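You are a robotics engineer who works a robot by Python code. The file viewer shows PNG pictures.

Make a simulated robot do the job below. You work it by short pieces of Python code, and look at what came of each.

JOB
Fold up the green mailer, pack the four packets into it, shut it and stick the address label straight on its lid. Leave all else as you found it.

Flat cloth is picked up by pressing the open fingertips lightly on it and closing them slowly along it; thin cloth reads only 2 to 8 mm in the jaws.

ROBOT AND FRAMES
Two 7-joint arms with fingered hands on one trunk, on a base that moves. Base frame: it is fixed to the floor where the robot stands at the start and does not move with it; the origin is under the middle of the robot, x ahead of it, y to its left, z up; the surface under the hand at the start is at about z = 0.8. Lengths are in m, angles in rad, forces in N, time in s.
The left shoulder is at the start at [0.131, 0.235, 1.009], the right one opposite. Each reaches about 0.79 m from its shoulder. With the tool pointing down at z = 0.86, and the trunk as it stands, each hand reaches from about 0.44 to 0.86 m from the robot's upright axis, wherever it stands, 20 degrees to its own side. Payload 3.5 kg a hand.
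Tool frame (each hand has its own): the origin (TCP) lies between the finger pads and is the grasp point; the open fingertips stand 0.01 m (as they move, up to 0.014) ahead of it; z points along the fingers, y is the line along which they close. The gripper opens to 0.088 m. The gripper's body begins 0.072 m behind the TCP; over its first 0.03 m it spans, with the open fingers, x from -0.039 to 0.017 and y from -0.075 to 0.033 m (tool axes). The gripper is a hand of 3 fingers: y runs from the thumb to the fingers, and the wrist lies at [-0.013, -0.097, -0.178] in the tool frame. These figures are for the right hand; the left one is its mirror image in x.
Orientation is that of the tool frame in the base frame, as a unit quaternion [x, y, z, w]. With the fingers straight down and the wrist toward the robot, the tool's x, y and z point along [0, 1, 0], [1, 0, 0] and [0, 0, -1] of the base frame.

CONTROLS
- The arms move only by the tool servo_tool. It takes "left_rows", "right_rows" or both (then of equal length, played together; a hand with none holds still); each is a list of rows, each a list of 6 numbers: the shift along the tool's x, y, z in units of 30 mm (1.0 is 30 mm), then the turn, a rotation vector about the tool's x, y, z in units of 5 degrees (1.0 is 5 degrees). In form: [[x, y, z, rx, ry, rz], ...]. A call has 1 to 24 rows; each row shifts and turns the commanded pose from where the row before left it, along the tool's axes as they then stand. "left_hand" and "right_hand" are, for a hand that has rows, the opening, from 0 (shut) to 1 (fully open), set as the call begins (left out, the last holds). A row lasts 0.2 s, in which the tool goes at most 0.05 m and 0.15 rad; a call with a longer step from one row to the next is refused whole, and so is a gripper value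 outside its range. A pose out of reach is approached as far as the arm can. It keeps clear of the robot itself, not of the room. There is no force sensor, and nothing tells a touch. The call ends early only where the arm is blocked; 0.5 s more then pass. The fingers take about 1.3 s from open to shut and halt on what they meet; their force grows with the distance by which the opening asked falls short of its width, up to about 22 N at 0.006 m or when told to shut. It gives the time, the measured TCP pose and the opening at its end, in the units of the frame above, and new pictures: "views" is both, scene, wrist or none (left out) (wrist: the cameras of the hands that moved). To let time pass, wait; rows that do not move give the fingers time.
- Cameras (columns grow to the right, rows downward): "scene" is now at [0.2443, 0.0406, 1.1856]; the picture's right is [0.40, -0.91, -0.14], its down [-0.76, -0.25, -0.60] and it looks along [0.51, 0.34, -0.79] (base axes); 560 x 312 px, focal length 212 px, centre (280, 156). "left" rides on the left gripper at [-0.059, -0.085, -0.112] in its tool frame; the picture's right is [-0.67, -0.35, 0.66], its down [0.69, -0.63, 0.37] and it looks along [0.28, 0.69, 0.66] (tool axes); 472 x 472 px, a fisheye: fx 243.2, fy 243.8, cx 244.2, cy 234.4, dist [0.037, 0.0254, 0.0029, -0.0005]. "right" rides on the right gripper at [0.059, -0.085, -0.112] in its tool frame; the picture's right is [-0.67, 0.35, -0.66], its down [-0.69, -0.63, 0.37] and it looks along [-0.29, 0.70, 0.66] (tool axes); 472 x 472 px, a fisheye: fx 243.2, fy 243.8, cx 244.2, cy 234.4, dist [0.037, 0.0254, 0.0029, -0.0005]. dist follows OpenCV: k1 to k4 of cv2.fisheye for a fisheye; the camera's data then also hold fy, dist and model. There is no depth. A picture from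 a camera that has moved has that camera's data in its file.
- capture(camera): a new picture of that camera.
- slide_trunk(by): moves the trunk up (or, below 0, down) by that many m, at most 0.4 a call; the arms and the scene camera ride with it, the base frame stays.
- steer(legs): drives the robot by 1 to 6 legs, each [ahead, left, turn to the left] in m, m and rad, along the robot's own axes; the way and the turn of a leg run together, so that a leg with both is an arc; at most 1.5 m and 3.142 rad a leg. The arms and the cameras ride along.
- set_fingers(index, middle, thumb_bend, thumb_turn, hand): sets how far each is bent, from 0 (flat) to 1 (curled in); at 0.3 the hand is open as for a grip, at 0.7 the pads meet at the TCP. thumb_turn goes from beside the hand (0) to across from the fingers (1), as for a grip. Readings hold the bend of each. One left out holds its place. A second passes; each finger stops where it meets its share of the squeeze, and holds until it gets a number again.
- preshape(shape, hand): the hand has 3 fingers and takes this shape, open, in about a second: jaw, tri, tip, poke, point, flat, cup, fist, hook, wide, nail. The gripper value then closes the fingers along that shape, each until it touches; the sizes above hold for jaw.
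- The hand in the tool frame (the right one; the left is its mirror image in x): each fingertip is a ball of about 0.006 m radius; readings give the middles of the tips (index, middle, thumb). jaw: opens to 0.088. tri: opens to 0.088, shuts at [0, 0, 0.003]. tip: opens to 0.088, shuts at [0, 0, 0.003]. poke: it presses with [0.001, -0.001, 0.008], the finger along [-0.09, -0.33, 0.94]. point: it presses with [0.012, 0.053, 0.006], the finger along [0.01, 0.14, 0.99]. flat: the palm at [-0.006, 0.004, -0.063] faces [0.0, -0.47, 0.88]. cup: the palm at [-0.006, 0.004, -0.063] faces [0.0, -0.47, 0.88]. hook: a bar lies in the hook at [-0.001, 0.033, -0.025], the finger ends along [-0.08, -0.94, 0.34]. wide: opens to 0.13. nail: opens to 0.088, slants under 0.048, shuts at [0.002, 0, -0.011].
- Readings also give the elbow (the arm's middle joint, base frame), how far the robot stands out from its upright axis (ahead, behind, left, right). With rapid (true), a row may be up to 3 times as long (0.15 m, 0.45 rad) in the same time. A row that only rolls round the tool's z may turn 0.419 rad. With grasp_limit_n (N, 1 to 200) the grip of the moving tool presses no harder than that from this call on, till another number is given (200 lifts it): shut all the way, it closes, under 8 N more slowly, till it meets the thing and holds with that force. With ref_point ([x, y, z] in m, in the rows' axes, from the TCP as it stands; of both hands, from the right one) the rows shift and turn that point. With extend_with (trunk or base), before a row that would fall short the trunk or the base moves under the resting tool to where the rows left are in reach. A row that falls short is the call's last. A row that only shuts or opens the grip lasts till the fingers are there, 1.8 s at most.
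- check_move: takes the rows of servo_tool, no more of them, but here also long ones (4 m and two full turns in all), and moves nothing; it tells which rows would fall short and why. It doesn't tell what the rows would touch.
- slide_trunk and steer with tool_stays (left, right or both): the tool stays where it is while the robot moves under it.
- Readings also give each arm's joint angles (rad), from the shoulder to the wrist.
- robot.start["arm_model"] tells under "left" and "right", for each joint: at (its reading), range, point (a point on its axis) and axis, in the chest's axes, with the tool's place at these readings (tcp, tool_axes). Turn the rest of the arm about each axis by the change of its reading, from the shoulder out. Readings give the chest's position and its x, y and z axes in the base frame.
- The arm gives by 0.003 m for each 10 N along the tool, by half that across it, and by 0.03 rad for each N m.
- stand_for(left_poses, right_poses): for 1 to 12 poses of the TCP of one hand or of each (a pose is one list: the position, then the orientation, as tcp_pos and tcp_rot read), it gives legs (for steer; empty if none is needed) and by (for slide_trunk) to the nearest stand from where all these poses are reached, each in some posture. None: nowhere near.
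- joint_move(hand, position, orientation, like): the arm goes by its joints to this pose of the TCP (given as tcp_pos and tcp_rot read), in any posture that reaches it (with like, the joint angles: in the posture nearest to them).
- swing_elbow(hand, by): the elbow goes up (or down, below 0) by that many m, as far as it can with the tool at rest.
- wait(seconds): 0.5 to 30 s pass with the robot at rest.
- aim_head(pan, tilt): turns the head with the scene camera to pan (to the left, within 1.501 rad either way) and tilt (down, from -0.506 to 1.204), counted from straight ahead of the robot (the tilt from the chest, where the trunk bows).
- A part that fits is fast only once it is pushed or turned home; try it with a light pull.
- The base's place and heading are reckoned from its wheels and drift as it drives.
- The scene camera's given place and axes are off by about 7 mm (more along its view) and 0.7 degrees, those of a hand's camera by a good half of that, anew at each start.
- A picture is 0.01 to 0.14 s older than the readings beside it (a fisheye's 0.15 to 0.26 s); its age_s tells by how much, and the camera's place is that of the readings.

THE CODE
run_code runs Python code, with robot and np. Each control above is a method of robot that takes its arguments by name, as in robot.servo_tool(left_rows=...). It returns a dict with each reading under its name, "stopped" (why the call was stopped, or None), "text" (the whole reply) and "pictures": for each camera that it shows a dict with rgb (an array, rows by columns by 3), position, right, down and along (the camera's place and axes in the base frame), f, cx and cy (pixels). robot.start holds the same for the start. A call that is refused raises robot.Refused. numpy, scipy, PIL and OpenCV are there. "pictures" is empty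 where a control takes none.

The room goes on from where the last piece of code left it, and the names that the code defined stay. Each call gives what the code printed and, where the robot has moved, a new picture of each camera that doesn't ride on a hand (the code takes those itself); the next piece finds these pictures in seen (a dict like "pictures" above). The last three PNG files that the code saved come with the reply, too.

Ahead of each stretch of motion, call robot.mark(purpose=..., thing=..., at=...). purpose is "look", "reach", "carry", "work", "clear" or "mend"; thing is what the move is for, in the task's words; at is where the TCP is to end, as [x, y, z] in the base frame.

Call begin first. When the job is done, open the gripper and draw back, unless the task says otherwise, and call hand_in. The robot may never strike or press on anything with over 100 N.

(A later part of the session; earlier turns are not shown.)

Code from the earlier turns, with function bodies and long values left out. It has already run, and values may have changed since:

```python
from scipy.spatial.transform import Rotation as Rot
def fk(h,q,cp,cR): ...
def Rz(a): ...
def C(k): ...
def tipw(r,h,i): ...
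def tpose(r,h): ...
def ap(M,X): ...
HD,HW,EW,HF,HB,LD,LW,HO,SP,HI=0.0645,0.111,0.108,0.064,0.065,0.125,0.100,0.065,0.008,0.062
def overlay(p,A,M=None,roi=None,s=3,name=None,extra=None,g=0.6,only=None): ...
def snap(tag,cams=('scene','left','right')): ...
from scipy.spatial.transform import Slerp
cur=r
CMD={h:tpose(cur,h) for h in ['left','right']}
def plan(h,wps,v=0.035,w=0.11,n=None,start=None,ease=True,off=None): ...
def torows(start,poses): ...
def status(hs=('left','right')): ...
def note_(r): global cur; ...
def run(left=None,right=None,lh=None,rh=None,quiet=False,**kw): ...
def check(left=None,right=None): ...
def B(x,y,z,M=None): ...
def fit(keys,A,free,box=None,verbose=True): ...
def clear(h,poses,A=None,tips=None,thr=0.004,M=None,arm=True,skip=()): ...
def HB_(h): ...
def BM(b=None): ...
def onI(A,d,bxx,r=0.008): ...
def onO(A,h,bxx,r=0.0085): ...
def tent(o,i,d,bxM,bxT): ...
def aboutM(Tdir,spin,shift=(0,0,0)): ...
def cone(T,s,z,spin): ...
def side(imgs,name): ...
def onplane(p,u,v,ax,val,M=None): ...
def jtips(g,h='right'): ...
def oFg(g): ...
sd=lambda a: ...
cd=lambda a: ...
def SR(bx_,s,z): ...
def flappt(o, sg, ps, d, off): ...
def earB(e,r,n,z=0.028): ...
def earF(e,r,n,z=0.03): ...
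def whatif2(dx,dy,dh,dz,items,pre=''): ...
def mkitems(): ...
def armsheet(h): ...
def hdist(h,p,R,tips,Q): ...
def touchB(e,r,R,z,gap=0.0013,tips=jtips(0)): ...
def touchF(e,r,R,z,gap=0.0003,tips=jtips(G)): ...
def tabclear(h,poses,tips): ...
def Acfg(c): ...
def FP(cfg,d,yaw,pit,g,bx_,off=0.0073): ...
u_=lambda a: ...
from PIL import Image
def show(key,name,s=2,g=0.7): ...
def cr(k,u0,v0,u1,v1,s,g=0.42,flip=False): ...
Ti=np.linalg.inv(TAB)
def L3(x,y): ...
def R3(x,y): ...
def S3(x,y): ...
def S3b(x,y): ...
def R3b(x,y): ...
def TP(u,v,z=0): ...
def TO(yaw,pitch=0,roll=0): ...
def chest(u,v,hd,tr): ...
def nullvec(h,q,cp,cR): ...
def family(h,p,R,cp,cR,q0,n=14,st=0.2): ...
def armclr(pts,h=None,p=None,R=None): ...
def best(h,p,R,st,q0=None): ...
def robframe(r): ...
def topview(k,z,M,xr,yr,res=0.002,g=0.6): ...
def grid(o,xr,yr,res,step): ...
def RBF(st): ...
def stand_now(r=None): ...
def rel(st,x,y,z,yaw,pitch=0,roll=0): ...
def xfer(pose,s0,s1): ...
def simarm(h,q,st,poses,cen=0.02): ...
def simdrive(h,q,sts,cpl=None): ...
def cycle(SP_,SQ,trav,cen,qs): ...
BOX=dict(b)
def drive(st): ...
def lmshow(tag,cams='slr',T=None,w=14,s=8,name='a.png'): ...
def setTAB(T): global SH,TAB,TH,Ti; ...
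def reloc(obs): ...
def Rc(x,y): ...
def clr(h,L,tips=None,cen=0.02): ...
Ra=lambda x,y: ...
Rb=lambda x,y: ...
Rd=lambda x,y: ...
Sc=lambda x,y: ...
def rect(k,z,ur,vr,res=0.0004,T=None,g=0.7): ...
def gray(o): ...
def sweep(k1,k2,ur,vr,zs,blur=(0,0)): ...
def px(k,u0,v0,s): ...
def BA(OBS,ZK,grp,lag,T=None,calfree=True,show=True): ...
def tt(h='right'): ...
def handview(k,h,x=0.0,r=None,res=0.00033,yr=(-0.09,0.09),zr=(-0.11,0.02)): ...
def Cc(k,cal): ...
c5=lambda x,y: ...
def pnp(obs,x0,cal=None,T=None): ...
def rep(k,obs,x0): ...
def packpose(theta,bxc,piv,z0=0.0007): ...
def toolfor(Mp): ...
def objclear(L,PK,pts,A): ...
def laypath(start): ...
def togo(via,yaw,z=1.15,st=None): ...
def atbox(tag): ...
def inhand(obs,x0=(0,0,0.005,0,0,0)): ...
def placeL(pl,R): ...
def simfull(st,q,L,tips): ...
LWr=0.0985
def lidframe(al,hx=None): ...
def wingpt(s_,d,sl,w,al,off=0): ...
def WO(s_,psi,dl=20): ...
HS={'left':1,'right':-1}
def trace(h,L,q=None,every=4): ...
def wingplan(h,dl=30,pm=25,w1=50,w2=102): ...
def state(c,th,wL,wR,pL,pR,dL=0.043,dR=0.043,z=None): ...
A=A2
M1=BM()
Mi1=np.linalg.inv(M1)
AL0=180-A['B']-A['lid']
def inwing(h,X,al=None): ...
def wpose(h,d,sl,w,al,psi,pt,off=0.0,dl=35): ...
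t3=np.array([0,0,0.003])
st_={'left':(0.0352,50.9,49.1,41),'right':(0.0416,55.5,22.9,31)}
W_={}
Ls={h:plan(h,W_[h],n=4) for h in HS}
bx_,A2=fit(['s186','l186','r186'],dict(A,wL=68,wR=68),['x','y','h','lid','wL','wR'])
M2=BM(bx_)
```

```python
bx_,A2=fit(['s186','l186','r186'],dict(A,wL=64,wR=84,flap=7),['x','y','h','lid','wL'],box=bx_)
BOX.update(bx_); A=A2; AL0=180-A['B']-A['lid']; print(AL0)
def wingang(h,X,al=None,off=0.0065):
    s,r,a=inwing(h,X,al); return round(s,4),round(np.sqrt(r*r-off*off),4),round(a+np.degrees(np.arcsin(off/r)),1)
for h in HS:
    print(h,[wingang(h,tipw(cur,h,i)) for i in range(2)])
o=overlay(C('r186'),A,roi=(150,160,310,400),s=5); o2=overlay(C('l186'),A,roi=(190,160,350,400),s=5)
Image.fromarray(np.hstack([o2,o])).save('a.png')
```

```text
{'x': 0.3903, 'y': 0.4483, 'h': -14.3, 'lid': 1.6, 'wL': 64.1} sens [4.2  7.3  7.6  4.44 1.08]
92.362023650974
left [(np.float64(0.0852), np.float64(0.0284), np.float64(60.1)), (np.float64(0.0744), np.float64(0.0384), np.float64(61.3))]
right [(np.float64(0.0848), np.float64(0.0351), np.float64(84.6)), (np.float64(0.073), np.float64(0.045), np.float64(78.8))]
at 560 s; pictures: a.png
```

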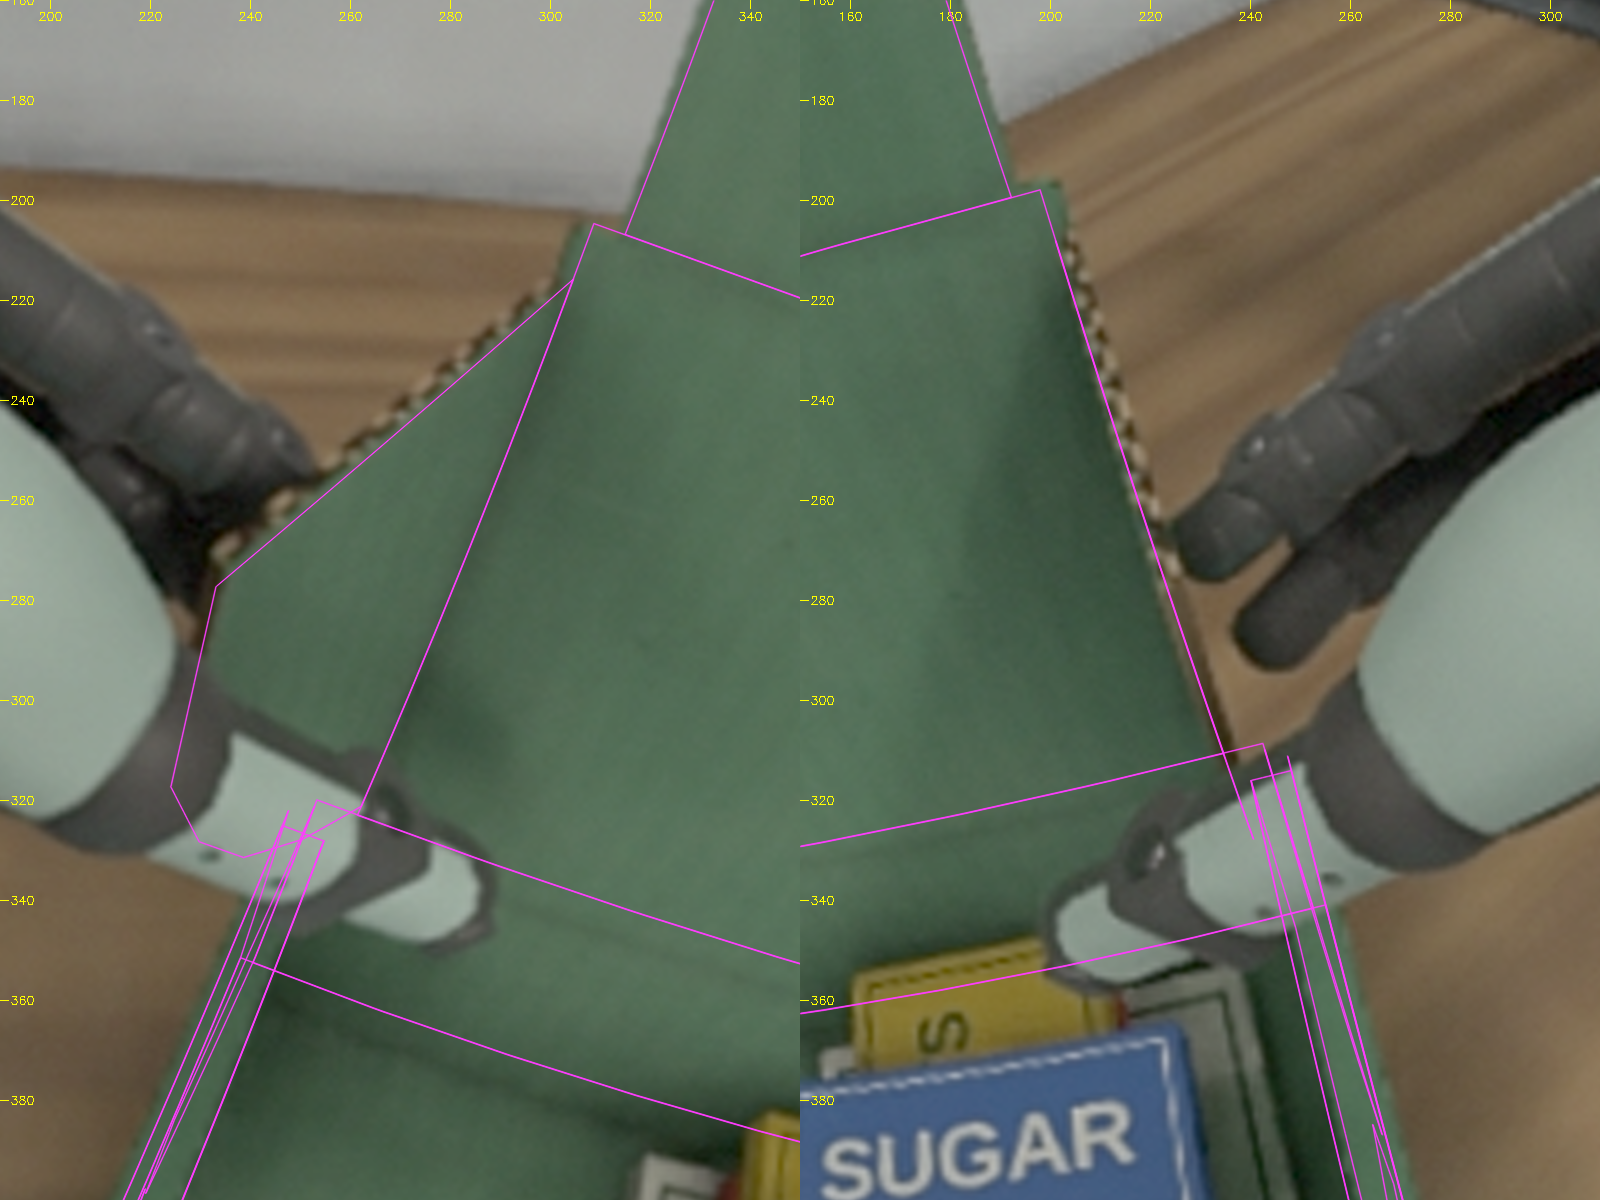

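```python
note_(robot.set_fingers(index=0.48,hand='left'))
CT={'left':1,'right':0}
def tiploc(h): return np.array(cur[h+'_fingertips'][CT[h]])
def psi_of(h):
    R=Rz(-BOX['h'])@CMD[h][1]; y=R[:,1]; return HS[h]*np.degrees(np.arctan2(y[1],y[0]))
W_={}
for h,p1 in [('left',28),('right',22)]:
    s0,d0,w0=wingang(h,tipw(cur,h,CT[h])); p0=psi_of(h); pt=tiploc(h)
    a=wpose(h,d0,s0,w0,AL0,p0,pt,0.0065); dl_=CMD[h][0]-a[0]; print(h,s0,d0,w0,round(p0,1),pt,(Mi1[:3,:3]@dl_*1000).round(1))
    W_[h]=[]
    for t in (0.25,0.5,0.75,1):
        w=w0+(97-w0)*t; ps=p0+(p1-p0)*t; d=d0-0.006*np.radians((w-w0)+(p0-ps))
        p,R=wpose(h,d,s0,w,AL0,ps,pt,0.0065); W_[h].append((p+dl_,R))
Ls={h:plan(h,W_[h],n=6) for h in HS}
run(Ls['left']+Ls['left'][-1:],Ls['right']+Ls['right'][-1:])
snap('187')
bx_,A2=fit(['s187','l187','r187'],dict(A,wL=95,wR=97),['x','y','h','lid'])
BOX.update(bx_); A=A2; AL0=180-A['B']-A['lid']
for h in HS:
    print(h,[wingang(h,tipw(cur,h,i)) for i in range(2)]); A['w'+h[0].upper()]=wingang(h,tipw(cur,h,CT[h]))[2]
overlay(C('s187'),A,roi=(200,30,420,180),s=6,name='a.png'); overlay(C('l187'),A,roi=(100,60,472,472),s=2.6,name='b.png'); overlay(C('r187'),A,roi=(0,60,372,472),s=2.6,name='c.png')
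```

```text
left 0.0758 0.0365 62.6 40.1 [0.0087 0.0036 0.0034] [ 0.6  1.4 -1.8]
right 0.0847 0.035 85.1 31.9 [0.0048 0.0062 0.0039] [ 2.   2.1 -0.2]
left tcp(box) [ 36.6  97.3 151. ] err mm [-1.9 -1.6  0.6] deg [-0.1 -0.   0.1] w 0.0508 bend [0.51, 0.71, 0.34, 1.0] 
   tips(box) [[58.2, 99.5, 150.2], [38.7, 100.9, 141.9], [-3.6, 76.8, 145.9]]
right tcp(box) [  30.8 -102.   149.6] err mm [-2.5  0.1 -0.5] deg [-0.  -0.1  0. ] w 0.0369 bend [0.67, 0.71, 0.33, 1.0] 
   tips(box) [[40.4, -98.8, 151.6], [30.7, -105.6, 139.9], [-11.0, -86.3, 144.3]]
{'x': 0.3916, 'y': 0.4443, 'h': -16.3, 'lid': -0.5} sens [5.08 7.18 9.52 5.61]
left [(np.float64(0.0827), np.float64(0.0232), np.float64(90.3)), (np.float64(0.0729), np.float64(0.0421), np.float64(89.1))]
right [(np.float64(0.0832), np.float64(0.0339), np.float64(108.5)), (np.float64(0.0708), np.float64(0.0423), np.float64(95.4))]
at 563 s; pictures: scene, a.png, b.png, c.png
```

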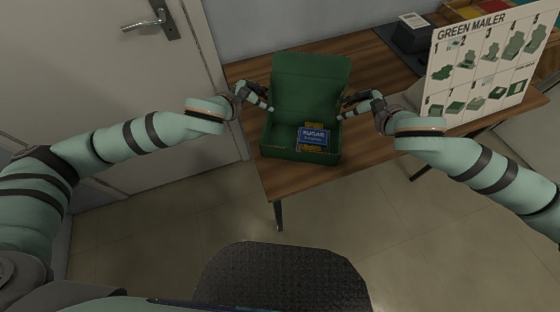

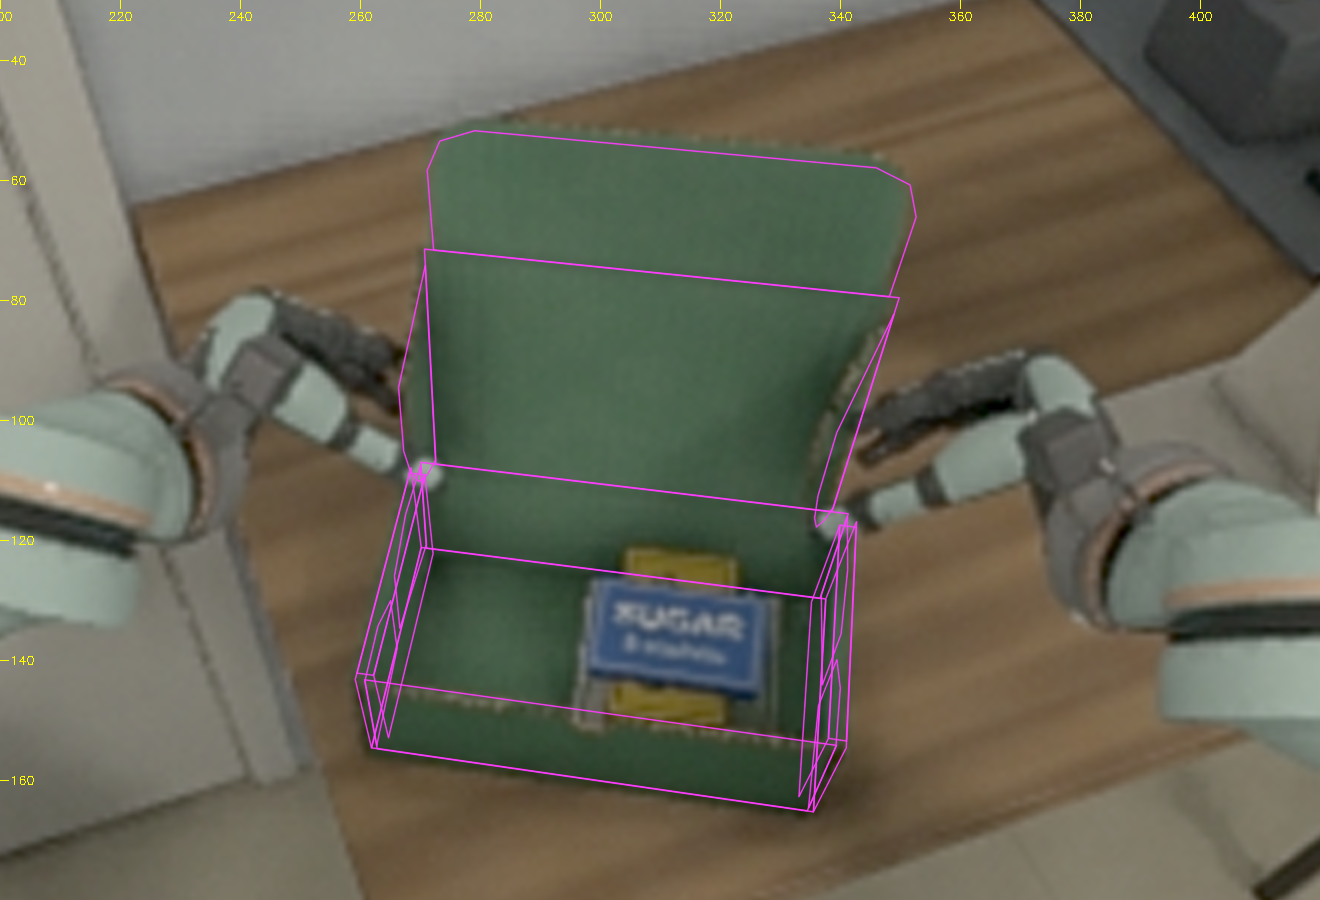

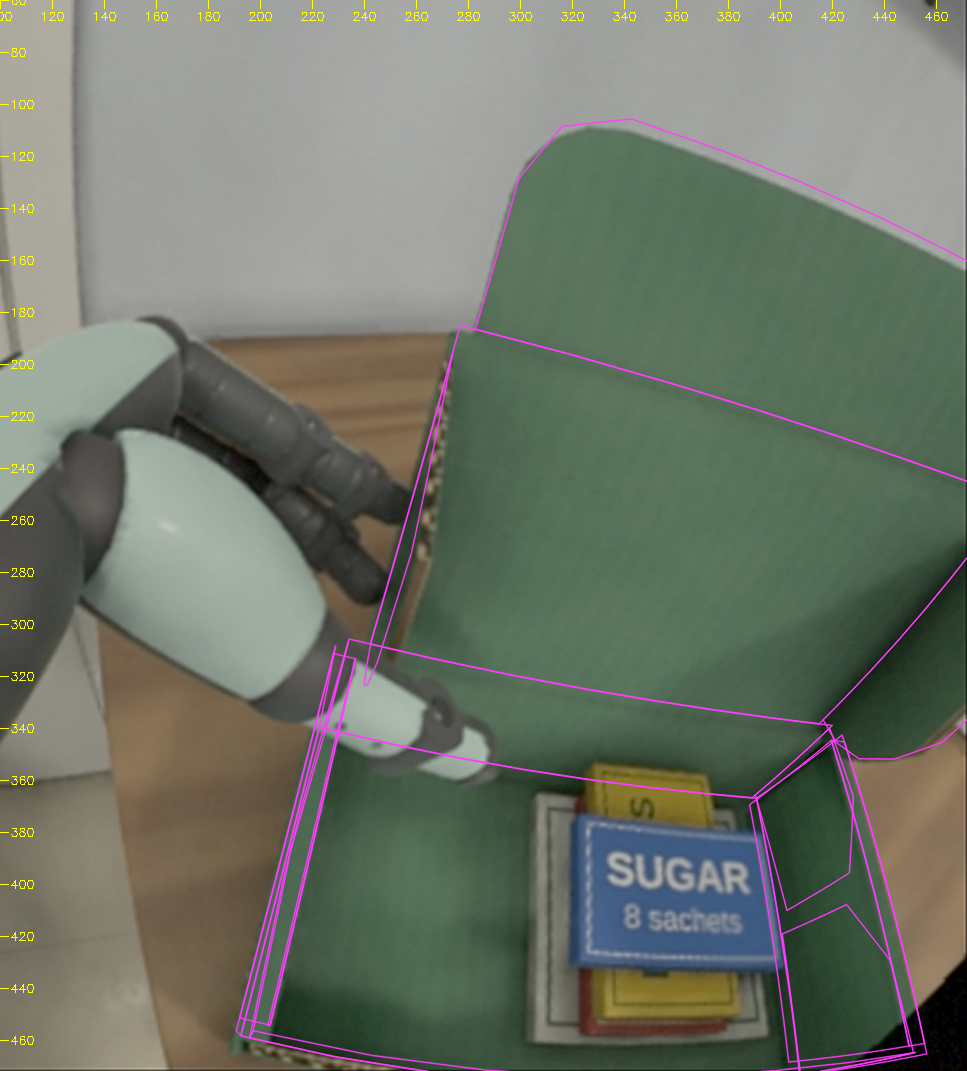

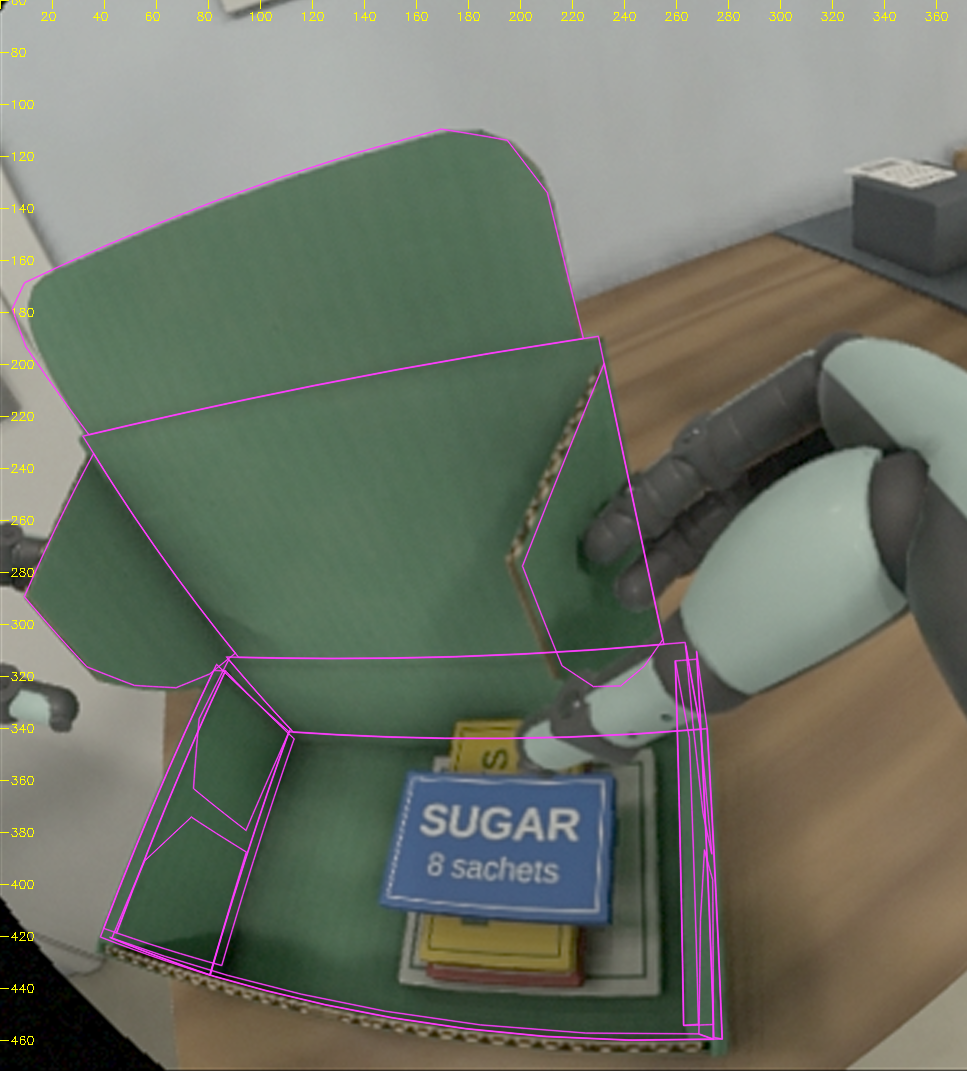

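```python
def lowerlid(al1,cfg,sq=0.0015,N=8):
    W_={}
    for h,(p1,dl0,dl1) in cfg.items():
        X=tipw(cur,h,CT[h]); Mi=np.linalg.inv(BM()); x=ap(Mi,X); H,el,ni=lidframe(AL0); s0=(x-H)@el; b0=(x-H)@ni; p0=psi_of(h); pt=tiploc(h)
        R0_=WO(HS[h],p0,dl0); dR=CMD[h][1]@R0_.T; dl_=CMD[h][0]-(X-CMD[h][1]@pt)
        W_[h]=[]
        for t in np.linspace(0,1,N+1)[1:]:
            H,el,ni=lidframe(AL0+(al1-AL0)*t); q=H+el*s0+ni*b0; q[1]=x[1]-HS[h]*sq*min(1,3*t)
            R=WO(HS[h],p0+(p1-p0)*t,dl0+(dl1-dl0)*min(1,2*t)); W_[h].append((B(*q)-R@pt+dl_,R))
        print(h,round(s0,4),round(b0,4),'end tip',(q*1000).round(1),'dl',(Mi[:3,:3]@dl_*1000).round(1))
    return W_
W_=lowerlid(38,{'left':(20,35,27),'right':(16,35,35)})
Ls={h:plan(h,W_[h],n=12) for h in HS}
check(Ls['left'],Ls['right'])
for h in HS:
    trace(h,Ls[h],every=4)
    As=[dict(A,lid=180-A['B']-al) for al in np.linspace(AL0,38,12)]
    clear(h,Ls[h][-1:],As[-1:],thr=0.006)
```

```text
left 0.0729 0.042 end tip [-14.2 104.1  77.8] dl [ 1.8  1.6 -0.6]
right 0.0832 0.0342 end tip [-17.6 -92.4  90.3] dl [ 2.5 -0.1  0.5]
left every row is in reach
left fingertips at the last pose, as now bent (base frame): [[0.425, 0.54, 0.889], [0.408, 0.549, 0.879], [0.36, 0.545, 0.883]]
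right every row is in reach
right fingertips at the last pose, as now bent (base frame): [[0.35, 0.36, 0.892], [0.341, 0.355, 0.881], [0.302, 0.382, 0.886]]
    ([0.7, 0.9, -0.8, 2.1, 0.5, -1.1, 2.5], np.float64(0.0), [-0.29, 0.43, 0.21])
    ([0.5, 0.7, -0.6, 2.1, 0.5, -1.0, 2.2], np.float64(0.0), [-0.35, 0.41, 0.15])
    ([0.3, 0.7, -0.5, 2.1, 0.5, -0.8, 1.9], np.float64(0.0), [-0.38, 0.4, 0.13])
    ([0.3, 0.7, -0.5, 2.0, 0.5, -0.7, 1.8], np.float64(0.0), [-0.39, 0.4, 0.12])
left n 1 joint margin 0.49 ikerr 0.0000 {'wL/tip0': (np.float64(-3.8), 0), 'wL/tip1': (np.float64(-1.1), 0), 'sL/tip1': (np.float64(5.8), 0), 'iL/tip1': (np.float64(5.9), 0)}
    ([0.6, 0.9, -0.7, 2.1, 0.6, -1.0, 2.3], np.float64(0.0), [-0.26, -0.45, 0.21])
    ([0.4, 0.8, -0.6, 2.2, 0.6, -1.1, 2.1], np.float64(0.0), [-0.3, -0.44, 0.16])
    ([0.3, 0.7, -0.5, 2.2, 0.6, -1.0, 1.9], np.float64(0.0), [-0.34, -0.43, 0.13])
    ([0.2, 0.6, -0.5, 2.2, 0.5, -1.0, 1.8], np.float64(0.0), [-0.36, -0.42, 0.12])
right n 1 joint margin 0.34 ikerr 0.0000 {'wR/tip0': (np.float64(-3.4), 0)}
at 563 s; pictures: scene
```

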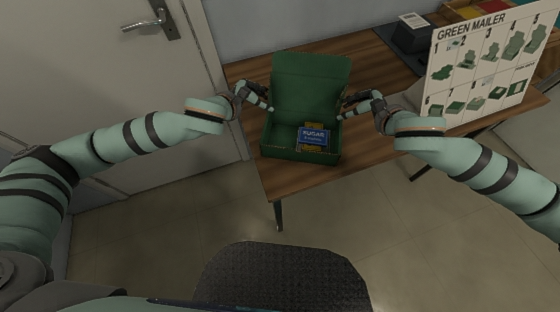

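```python
W_=lowerlid(38,{'left':(27,35,26),'right':(16,35,35)})
Ls={h:plan(h,W_[h],n=12) for h in HS}
txt=robot.check_move(left_rows=torows(CMD['left'],Ls['left']))['text']; print(txt[:200])
if 'every row is in reach' in txt:
    robot.mark(purpose='work',thing='the lid of the green mailer',at=Ls['right'][-1][0].round(3).tolist())
    run(Ls['left']+Ls['left'][-1:],Ls['right']+Ls['right'][-1:])
    print(cur['left_joint angles'],cur['right_joint angles'])
    snap('188')
    bx_,A2=fit(['s188','l188','r188'],dict(A,lid=180-A['B']-38),['x','y','h','lid','flap'])
    M2=BM(bx_)
    overlay(C('s188'),A2,M=M2,roi=(200,50,420,200),s=6,name='a.png'); overlay(C('l188'),A2,M=M2,roi=(100,60,472,472),s=2.6,name='b.png'); overlay(C('r188'),A2,M=M2,roi=(0,60,372,472),s=2.6,name='c.png')
```

```text
left 0.0729 0.042 end tip [-14.2 104.1  77.8] dl [ 1.8  1.6 -0.6]
right 0.0832 0.0342 end tip [-17.6 -92.4  90.3] dl [ 2.5 -0.1  0.5]
every row is in reach
left fingertips at the last pose, as now bent (base frame): [[0.426, 0.542, 0.889], [0.409, 0.549, 0.879], [0.361, 0.539, 0.883]]
left tcp(box) [-15.4 103.1  85.9] err mm [-0.2 -0.3 -0.5] deg [0.3 0.1 0.2] w 0.0664 bend [0.41, 0.71, 0.33, 1.0] 
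   tips(box) [[18.9, 111.9, 88.0], [-13.0, 105.2, 76.6], [-56.7, 82.0, 80.6]]
right tcp(box) [-24.8 -97.6  87.2] err mm [-0.5 -1.  -1.6] deg [ 0.2  0.1 -0.1] w 0.0384 bend [0.66, 0.71, 0.34, 1.0] 
   tips(box) [[-17.6, -92.8, 89.4], [-24.5, -101.2, 77.5], [-69.6, -86.7, 83.2]]
[0.503, 0.86, -0.878, 2.073, 0.038, -0.813, 2.602] [0.449, 0.958, -0.796, 2.182, 0.298, -0.88, 2.354]
{'x': 0.3866, 'y': 0.4395, 'h': -16.0, 'lid': 45.0, 'flap': 4.6} sens [ 6.46  6.88 10.43 16.35  6.92]
at 566 s; pictures: scene, a.png, b.png, c.png
```

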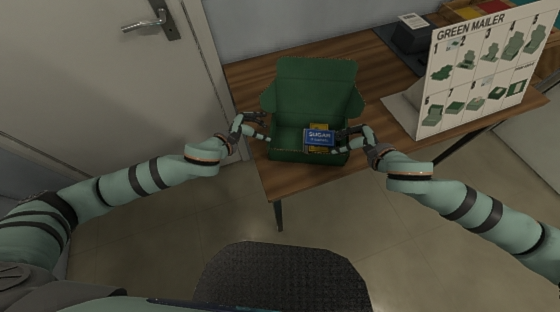

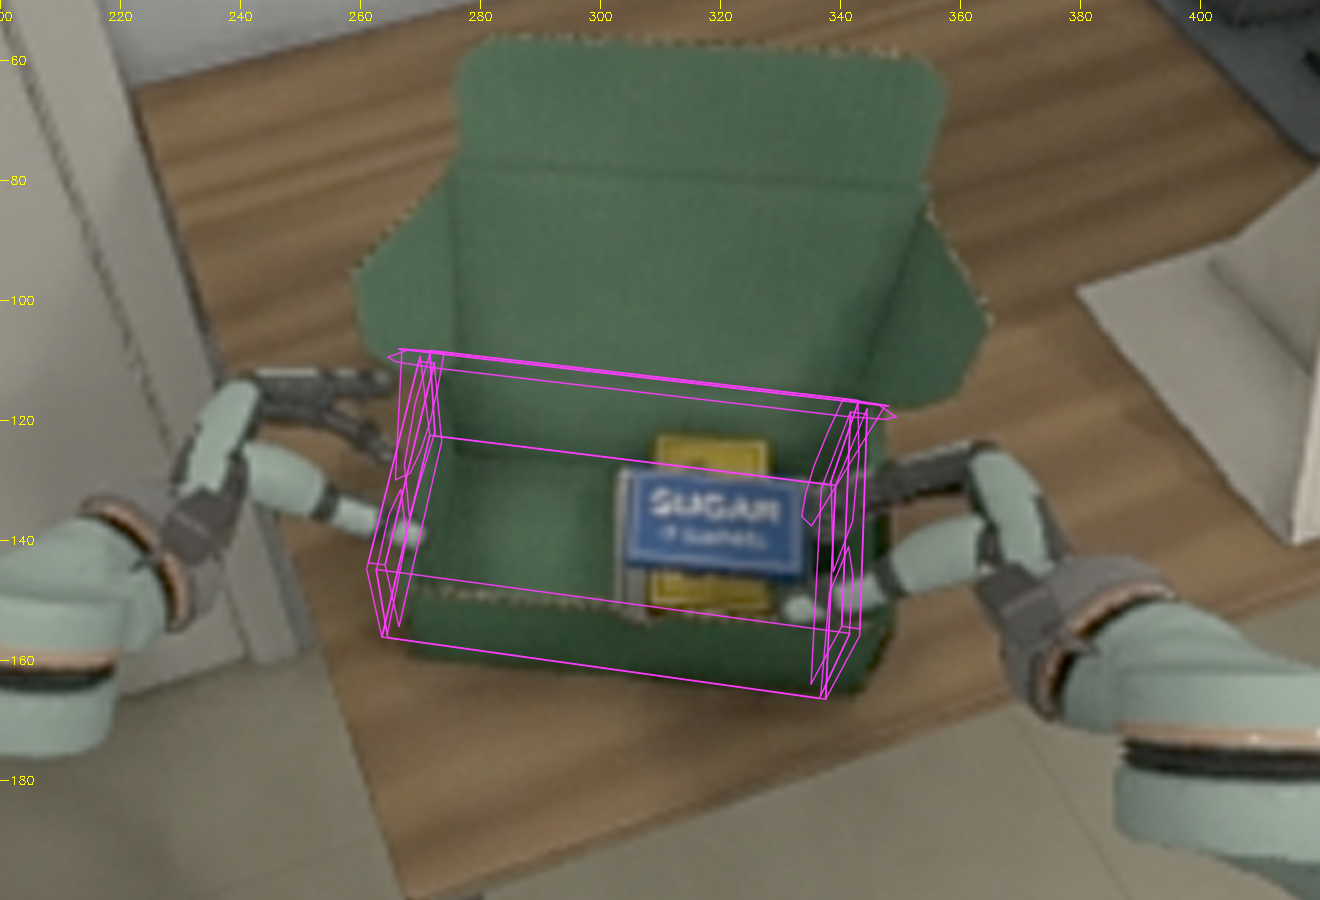

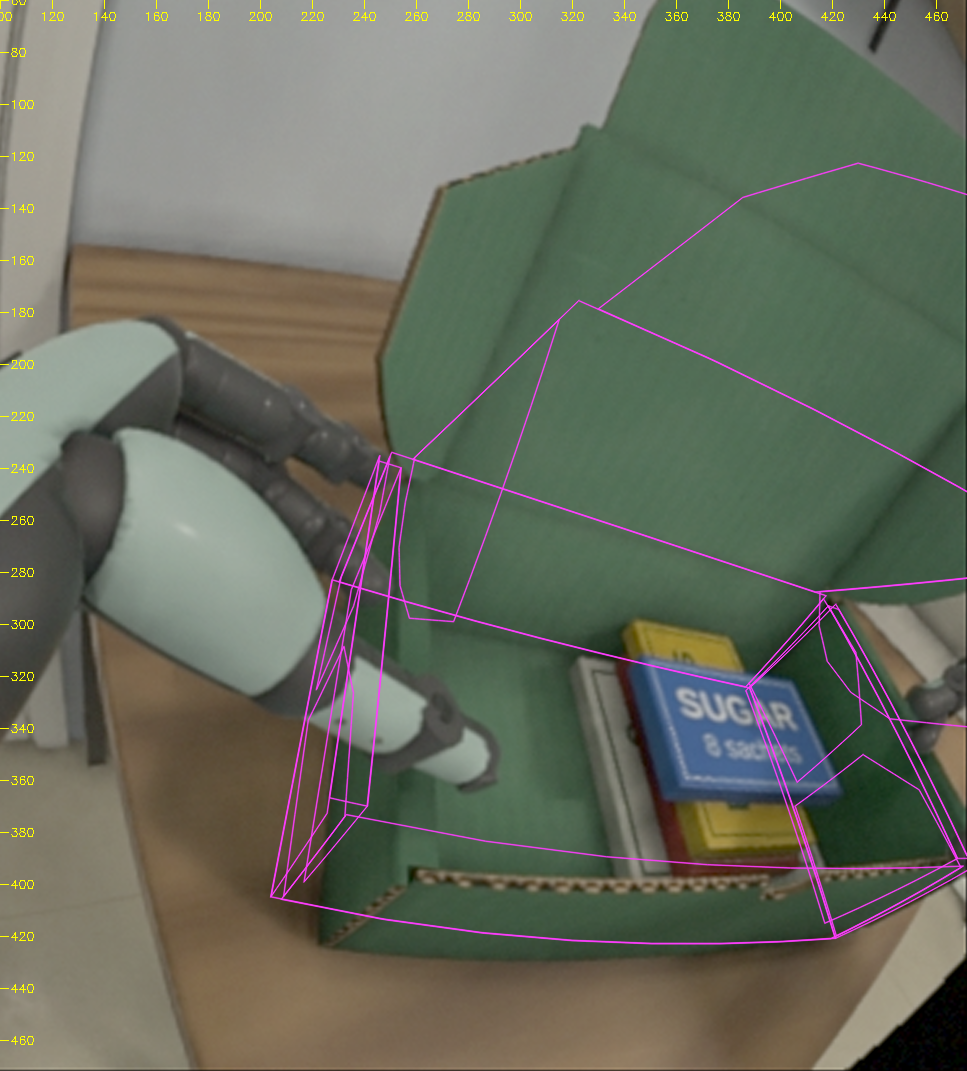

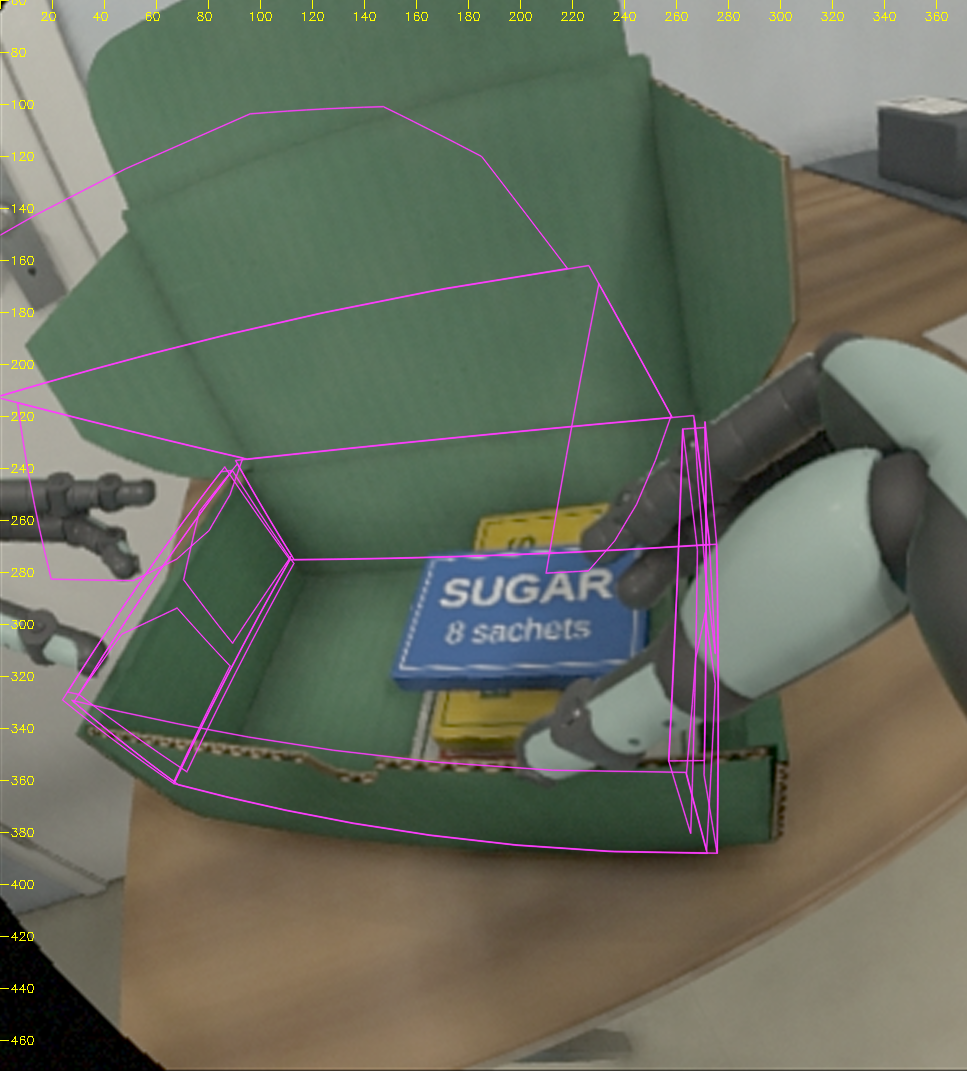

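```python
bx_,A2=fit(['s188','l188','r188'],dict(A,lid=5,wL=48,wR=55,flap=5),['x','y','h','lid','flap','wL','wR'],box=dict(BOX,x=BOX['x']-0.012,y=BOX['y']-0.02,h=BOX['h']+3))
bx_,A2=fit(['s188','l188','r188'],A2,['x','y','h','lid','flap','wL','wR','B'],box=bx_)
BOX.update(bx_); A=A2; AL0=180-A['B']-A['lid']; print(AL0); status()
overlay(C('s188'),A,roi=(200,40,420,190),s=6,name='a.png'); overlay(C('l188'),A,roi=(100,20,472,472),s=2.6,name='b.png'); overlay(C('r188'),A,roi=(0,20,372,472),s=2.6,name='c.png')
print(ap(Ti,np.array([B(x,y,0) for x,y in [(-HD,HW),(HD,HW),(HD,-HW),(-HD,-HW)]])).round(3))
```

```text
{'x': 0.3799, 'y': 0.4283, 'h': -12.6, 'lid': 1.0, 'flap': -4.0, 'wL': 49.8, 'wR': 60.1} sens [ 6.84  7.24 10.86  7.48  2.5   3.21  2.67]
{'x': 0.3798, 'y': 0.4285, 'h': -12.6, 'lid': 8.5, 'flap': -5.0, 'wL': 50.4, 'wR': 59.0, 'B': 80.8} sens [ 6.97  7.41 10.93  7.2   2.15  3.03  2.57 10.06]
90.63159772627291
left tcp(box) [ -0.8 121.8  85.9] err mm [-0.2 -0.3 -0.5] deg [0.3 0.1 0.2] w 0.0664 bend [0.41, 0.71, 0.33, 1.0] 
   tips(box) [[34.0, 128.4, 88.0], [1.8, 123.8, 76.6], [-43.3, 103.4, 80.6]]
right tcp(box) [-22.9 -77.8  87.2] err mm [-0.5 -1.  -1.6] deg [ 0.2  0.1 -0.1] w 0.0384 bend [0.66, 0.71, 0.34, 1.0] 
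   tips(box) [[-15.4, -73.6, 89.4], [-22.8, -81.4, 77.5], [-66.9, -64.1, 83.2]]
[[ 0.12  -0.035  0.002]
 [ 0.236 -0.093  0.002]
 [ 0.137 -0.292  0.002]
 [ 0.022 -0.234  0.002]]
at 566 s; pictures: a.png, b.png, c.png
```

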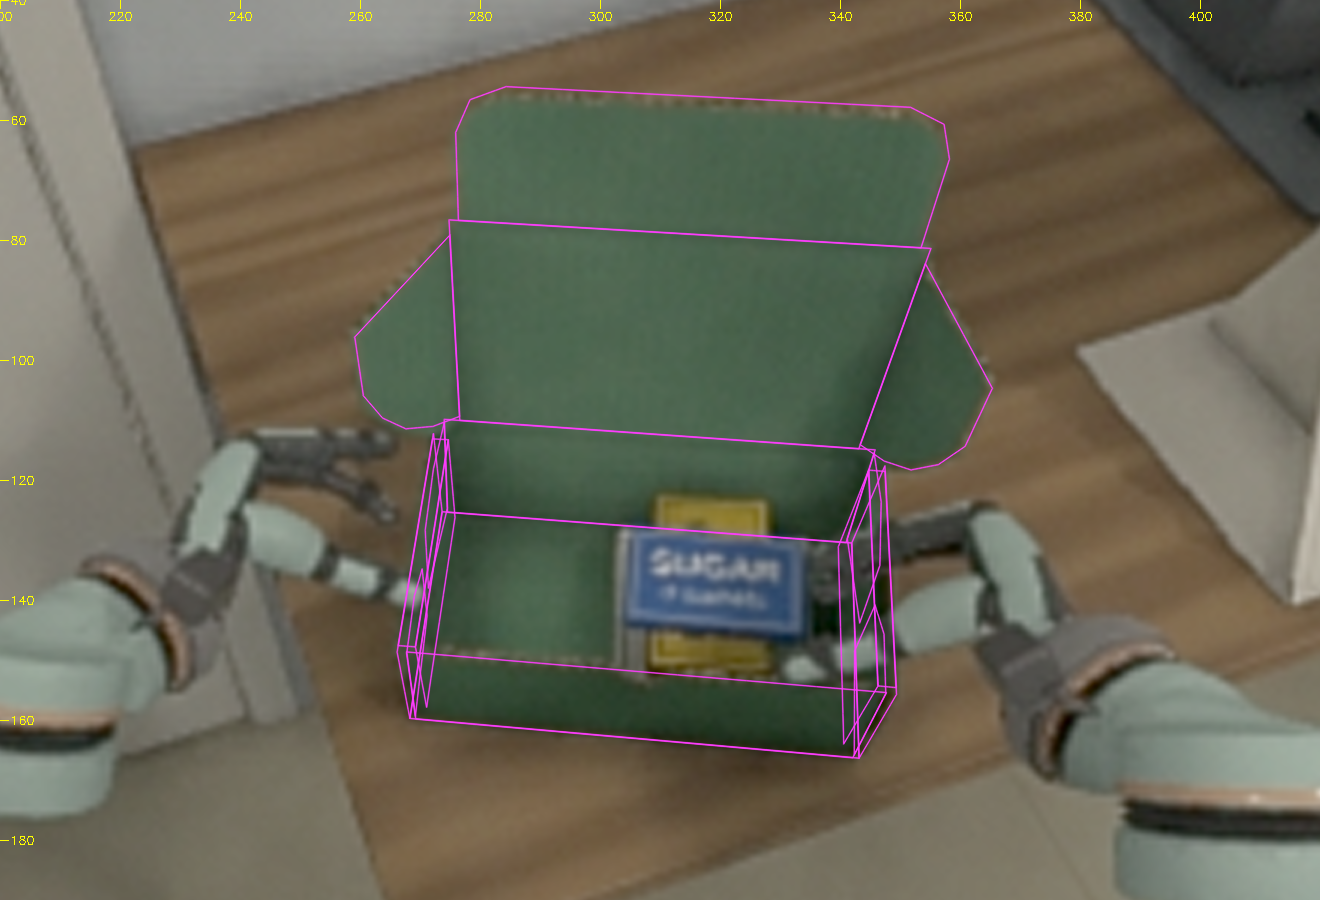

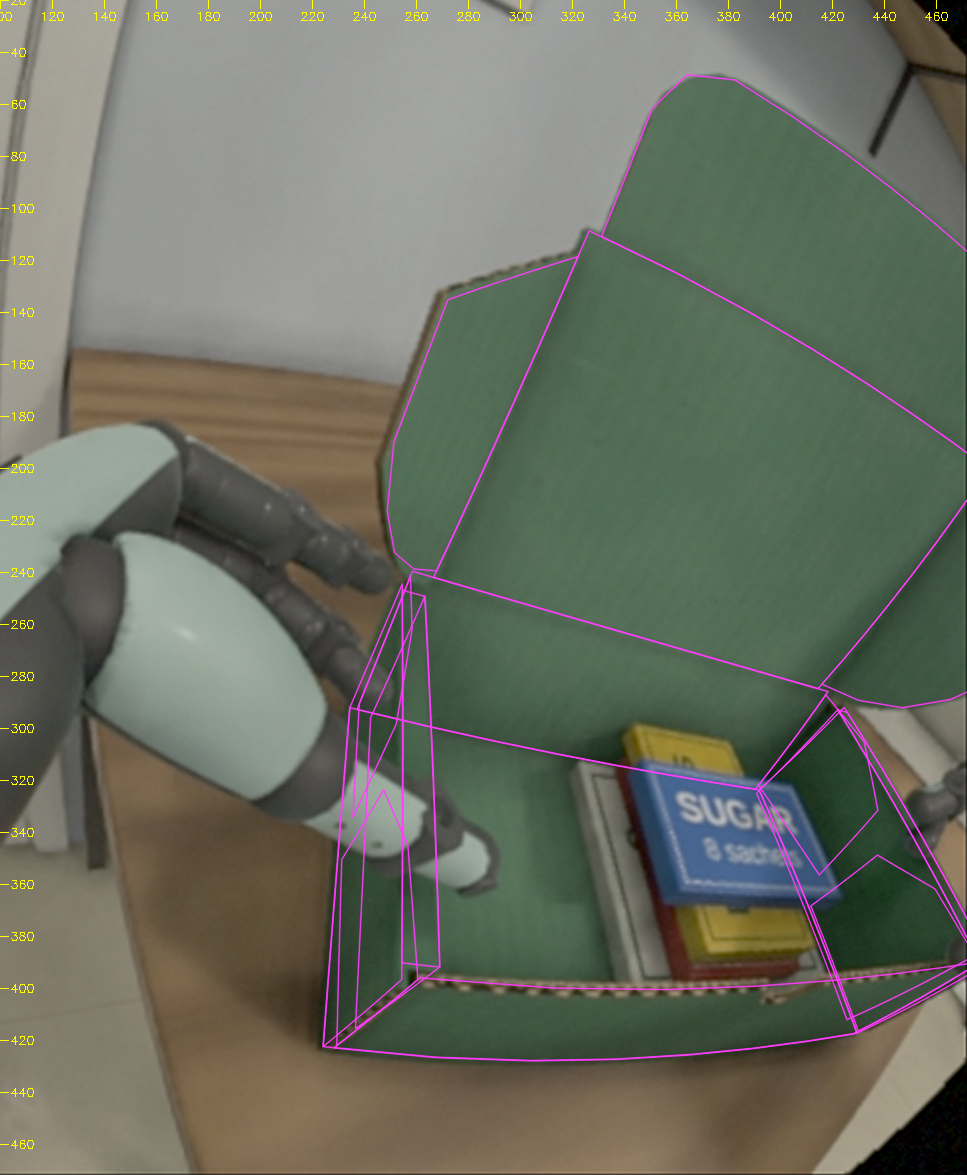

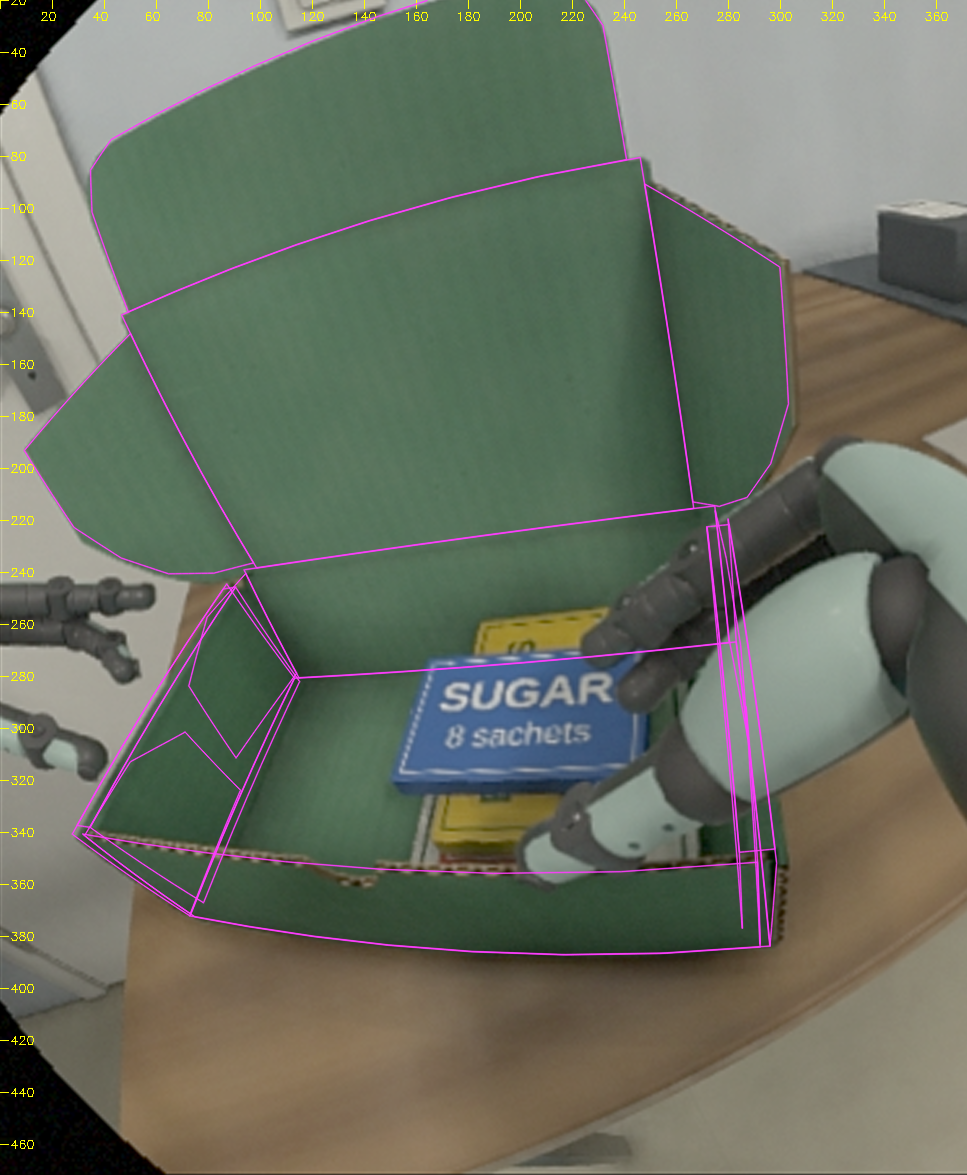

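```python
LWr=0.100
def AO(h,w,al,tau,inw=0):
    """hand over the wing: thumb outside, fingers inside; w = wing angle the jaws match, tau = lean away from the lid"""
    s_=HS[h]; H,el,ni=lidframe(al); yb=np.array([0,s_,0.])
    dd=yb*cd(w)+ni*sd(w); out=yb*sd(w)-ni*cd(w)
    z=-el*cd(tau)-dd*sd(tau); y=-out
    z,y=z*cd(inw)+y*sd(inw),y*cd(inw)-z*sd(inw)
    return Rz(BOX['h'])@np.array([np.cross(y,z),y,z]).T
def apose(h,w,al,wh,tau,d=0.040,sl=0.085,sh=(0,0,0),back=0,inw=0):
    R=AO(h,wh,al,tau,inw); return (B(*(wingpt(HS[h],d,sl,w,al)+np.array(sh)))-R@np.array([0,0,0.003+back]),R)
cp_=np.array(cur['chest position']); cR_=np.array(cur['chest axes']).T
print('shoulders',[ap(np.linalg.inv(BM()),fk(h,np.array(cur[h+'_joint angles']),cp_,cR_)[2][1]).round(3) for h in HS])
for h in HS:
    s_=HS[h]; p0,R0_=CMD[h]
    pre=apose(h,65,AL0,75,15,back=0.04); g=apose(h,65,AL0,75,15)
    Rm=Slerp([0,1],Rot.from_matrix([R0_,pre[1]]))([0.15,0.6]).as_matrix()
    via=[(B(-0.03,s_*0.125,0.125),Rm[0]),(B(-0.005,s_*0.135,0.19),Rm[1])]
    sh=np.array([0.035,0,0])
    L=plan(h,via+[pre,g],v=0.03,w=0.13); print(h,len(L),np.degrees(Rot.from_matrix(R0_.T@pre[1]).magnitude()))
    q=trace(h,L,every=4); clear(h,L,A,tips=jtips(0.6,h),thr=0.008)
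    L2=plan(h,[apose(h,w,AL0,75+(w-65)*0.65,15,sh=sh*(w-65)/32) for w in (75,85,97)]+[apose(h,97,al,96,15-5*(AL0-al)/55,sh=sh) for al in np.linspace(AL0,33,8)[1:]],start=L[-1],v=0.02,w=0.1)
    trace(h,L2,q=q,every=3); check(**{h:L+L2})
```

```text
shoulders [array([-0.438,  0.273,  0.362]), array([-0.435, -0.207,  0.361])]
left 22 140.43781636571117
    ([0.5, 0.8, -0.8, 2.1, 0.1, -0.8, 2.4], np.float64(0.0), [-0.32, 0.47, 0.17])
    ([0.6, 1.1, -0.9, 2.2, 0.3, -0.5, 1.9], np.float64(0.0), [-0.31, 0.51, 0.24])
    ([1.2, 1.3, -1.4, 2.1, 0.5, -0.1, 1.4], np.float64(0.0), [-0.25, 0.51, 0.37])
    ([1.8, 1.2, -2.0, 1.9, 0.2, 0.4, 1.4], np.float64(0.0), [-0.21, 0.47, 0.46])
    ([1.9, 1.0, -2.0, 1.7, -0.3, 0.6, 1.4], np.float64(0.0), [-0.19, 0.42, 0.48])
    ([1.9, 0.9, -1.9, 1.5, -0.7, 0.8, 1.4], np.float64(0.0), [-0.16, 0.39, 0.46])
    ([1.8, 0.9, -1.9, 1.5, -0.7, 0.8, 1.4], np.float64(0.0), [-0.16, 0.39, 0.45])
left n 22 joint margin 0.35 ikerr 0.0000 {}
    ([1.8, 0.9, -1.9, 1.5, -0.8, 0.7, 1.5], np.float64(0.0), [-0.16, 0.4, 0.45])
    ([1.9, 0.8, -1.9, 1.5, -0.9, 0.5, 1.9], np.float64(0.0), [-0.15, 0.37, 0.46])
    ([2.1, 0.7, -2.3, 1.8, -0.8, -0.1, 2.3], np.float64(0.0), [-0.16, 0.33, 0.51])
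    ([2.0, 0.7, -2.4, 2.0, -0.2, -0.7, 1.7], np.float64(0.0), [-0.15, 0.34, 0.49])
    ([1.6, 0.8, -2.1, 2.0, -0.2, -1.0, 1.4], np.float64(0.0), [-0.15, 0.39, 0.39])
    ([1.4, 0.8, -2.0, 2.0, -0.3, -1.1, 1.3], np.float64(0.0), [-0.16, 0.41, 0.34])
left every row is in reach
left fingertips at the last pose, as now bent (base frame): [[0.411, 0.482, 0.877], [0.419, 0.513, 0.889], [0.425, 0.562, 0.881]]
right 21 135.01104194027835
    ([0.4, 1.0, -0.8, 2.2, 0.4, -0.8, 2.2], np.float64(0.0), [-0.33, -0.44, 0.2])
    ([0.7, 1.4, -0.9, 2.2, 0.6, -0.3, 1.7], np.float64(0.0), [-0.32, -0.48, 0.31])
    ([1.7, 1.5, -2.0, 2.0, 0.6, 0.2, 1.3], np.float64(0.0), [-0.26, -0.45, 0.45])
    ([1.9, 1.3, -2.1, 1.8, -0.1, 0.5, 1.5], np.float64(0.0), [-0.24, -0.42, 0.48])
    ([1.9, 1.2, -1.9, 1.7, -0.6, 0.8, 1.4], np.float64(0.0), [-0.21, -0.39, 0.47])
    ([1.7, 1.1, -1.8, 1.6, -0.9, 0.9, 1.3], np.float64(0.0), [-0.18, -0.38, 0.43])
    ([1.7, 1.1, -1.8, 1.6, -0.9, 0.9, 1.3], np.float64(0.0), [-0.18, -0.38, 0.43])
right n 21 joint margin 0.32 ikerr 0.0000 {}
    ([1.7, 1.1, -1.8, 1.6, -0.9, 0.9, 1.4], np.float64(0.0), [-0.18, -0.38, 0.43])
    ([1.7, 1.0, -1.8, 1.6, -1.0, 0.7, 1.8], np.float64(0.0), [-0.17, -0.36, 0.44])
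    ([2.0, 1.0, -2.2, 1.8, -1.3, 0.0, 2.5], np.float64(0.0), [-0.18, -0.35, 0.49])
    ([2.0, 1.0, -2.4, 2.0, -0.4, -0.6, 1.8], np.float64(0.0), [-0.17, -0.34, 0.48])
    ([1.6, 1.1, -2.1, 2.1, -0.4, -0.9, 1.4], np.float64(0.0), [-0.18, -0.39, 0.39])
    ([1.3, 1.1, -1.9, 2.1, -0.5, -1.0, 1.3], np.float64(0.0), [-0.2, -0.4, 0.34])
right every row is in reach
right fingertips at the last pose, as now bent (base frame): [[0.376, 0.338, 0.876], [0.379, 0.332, 0.889], [0.364, 0.287, 0.881]]
at 566 s; pictures: scene
```

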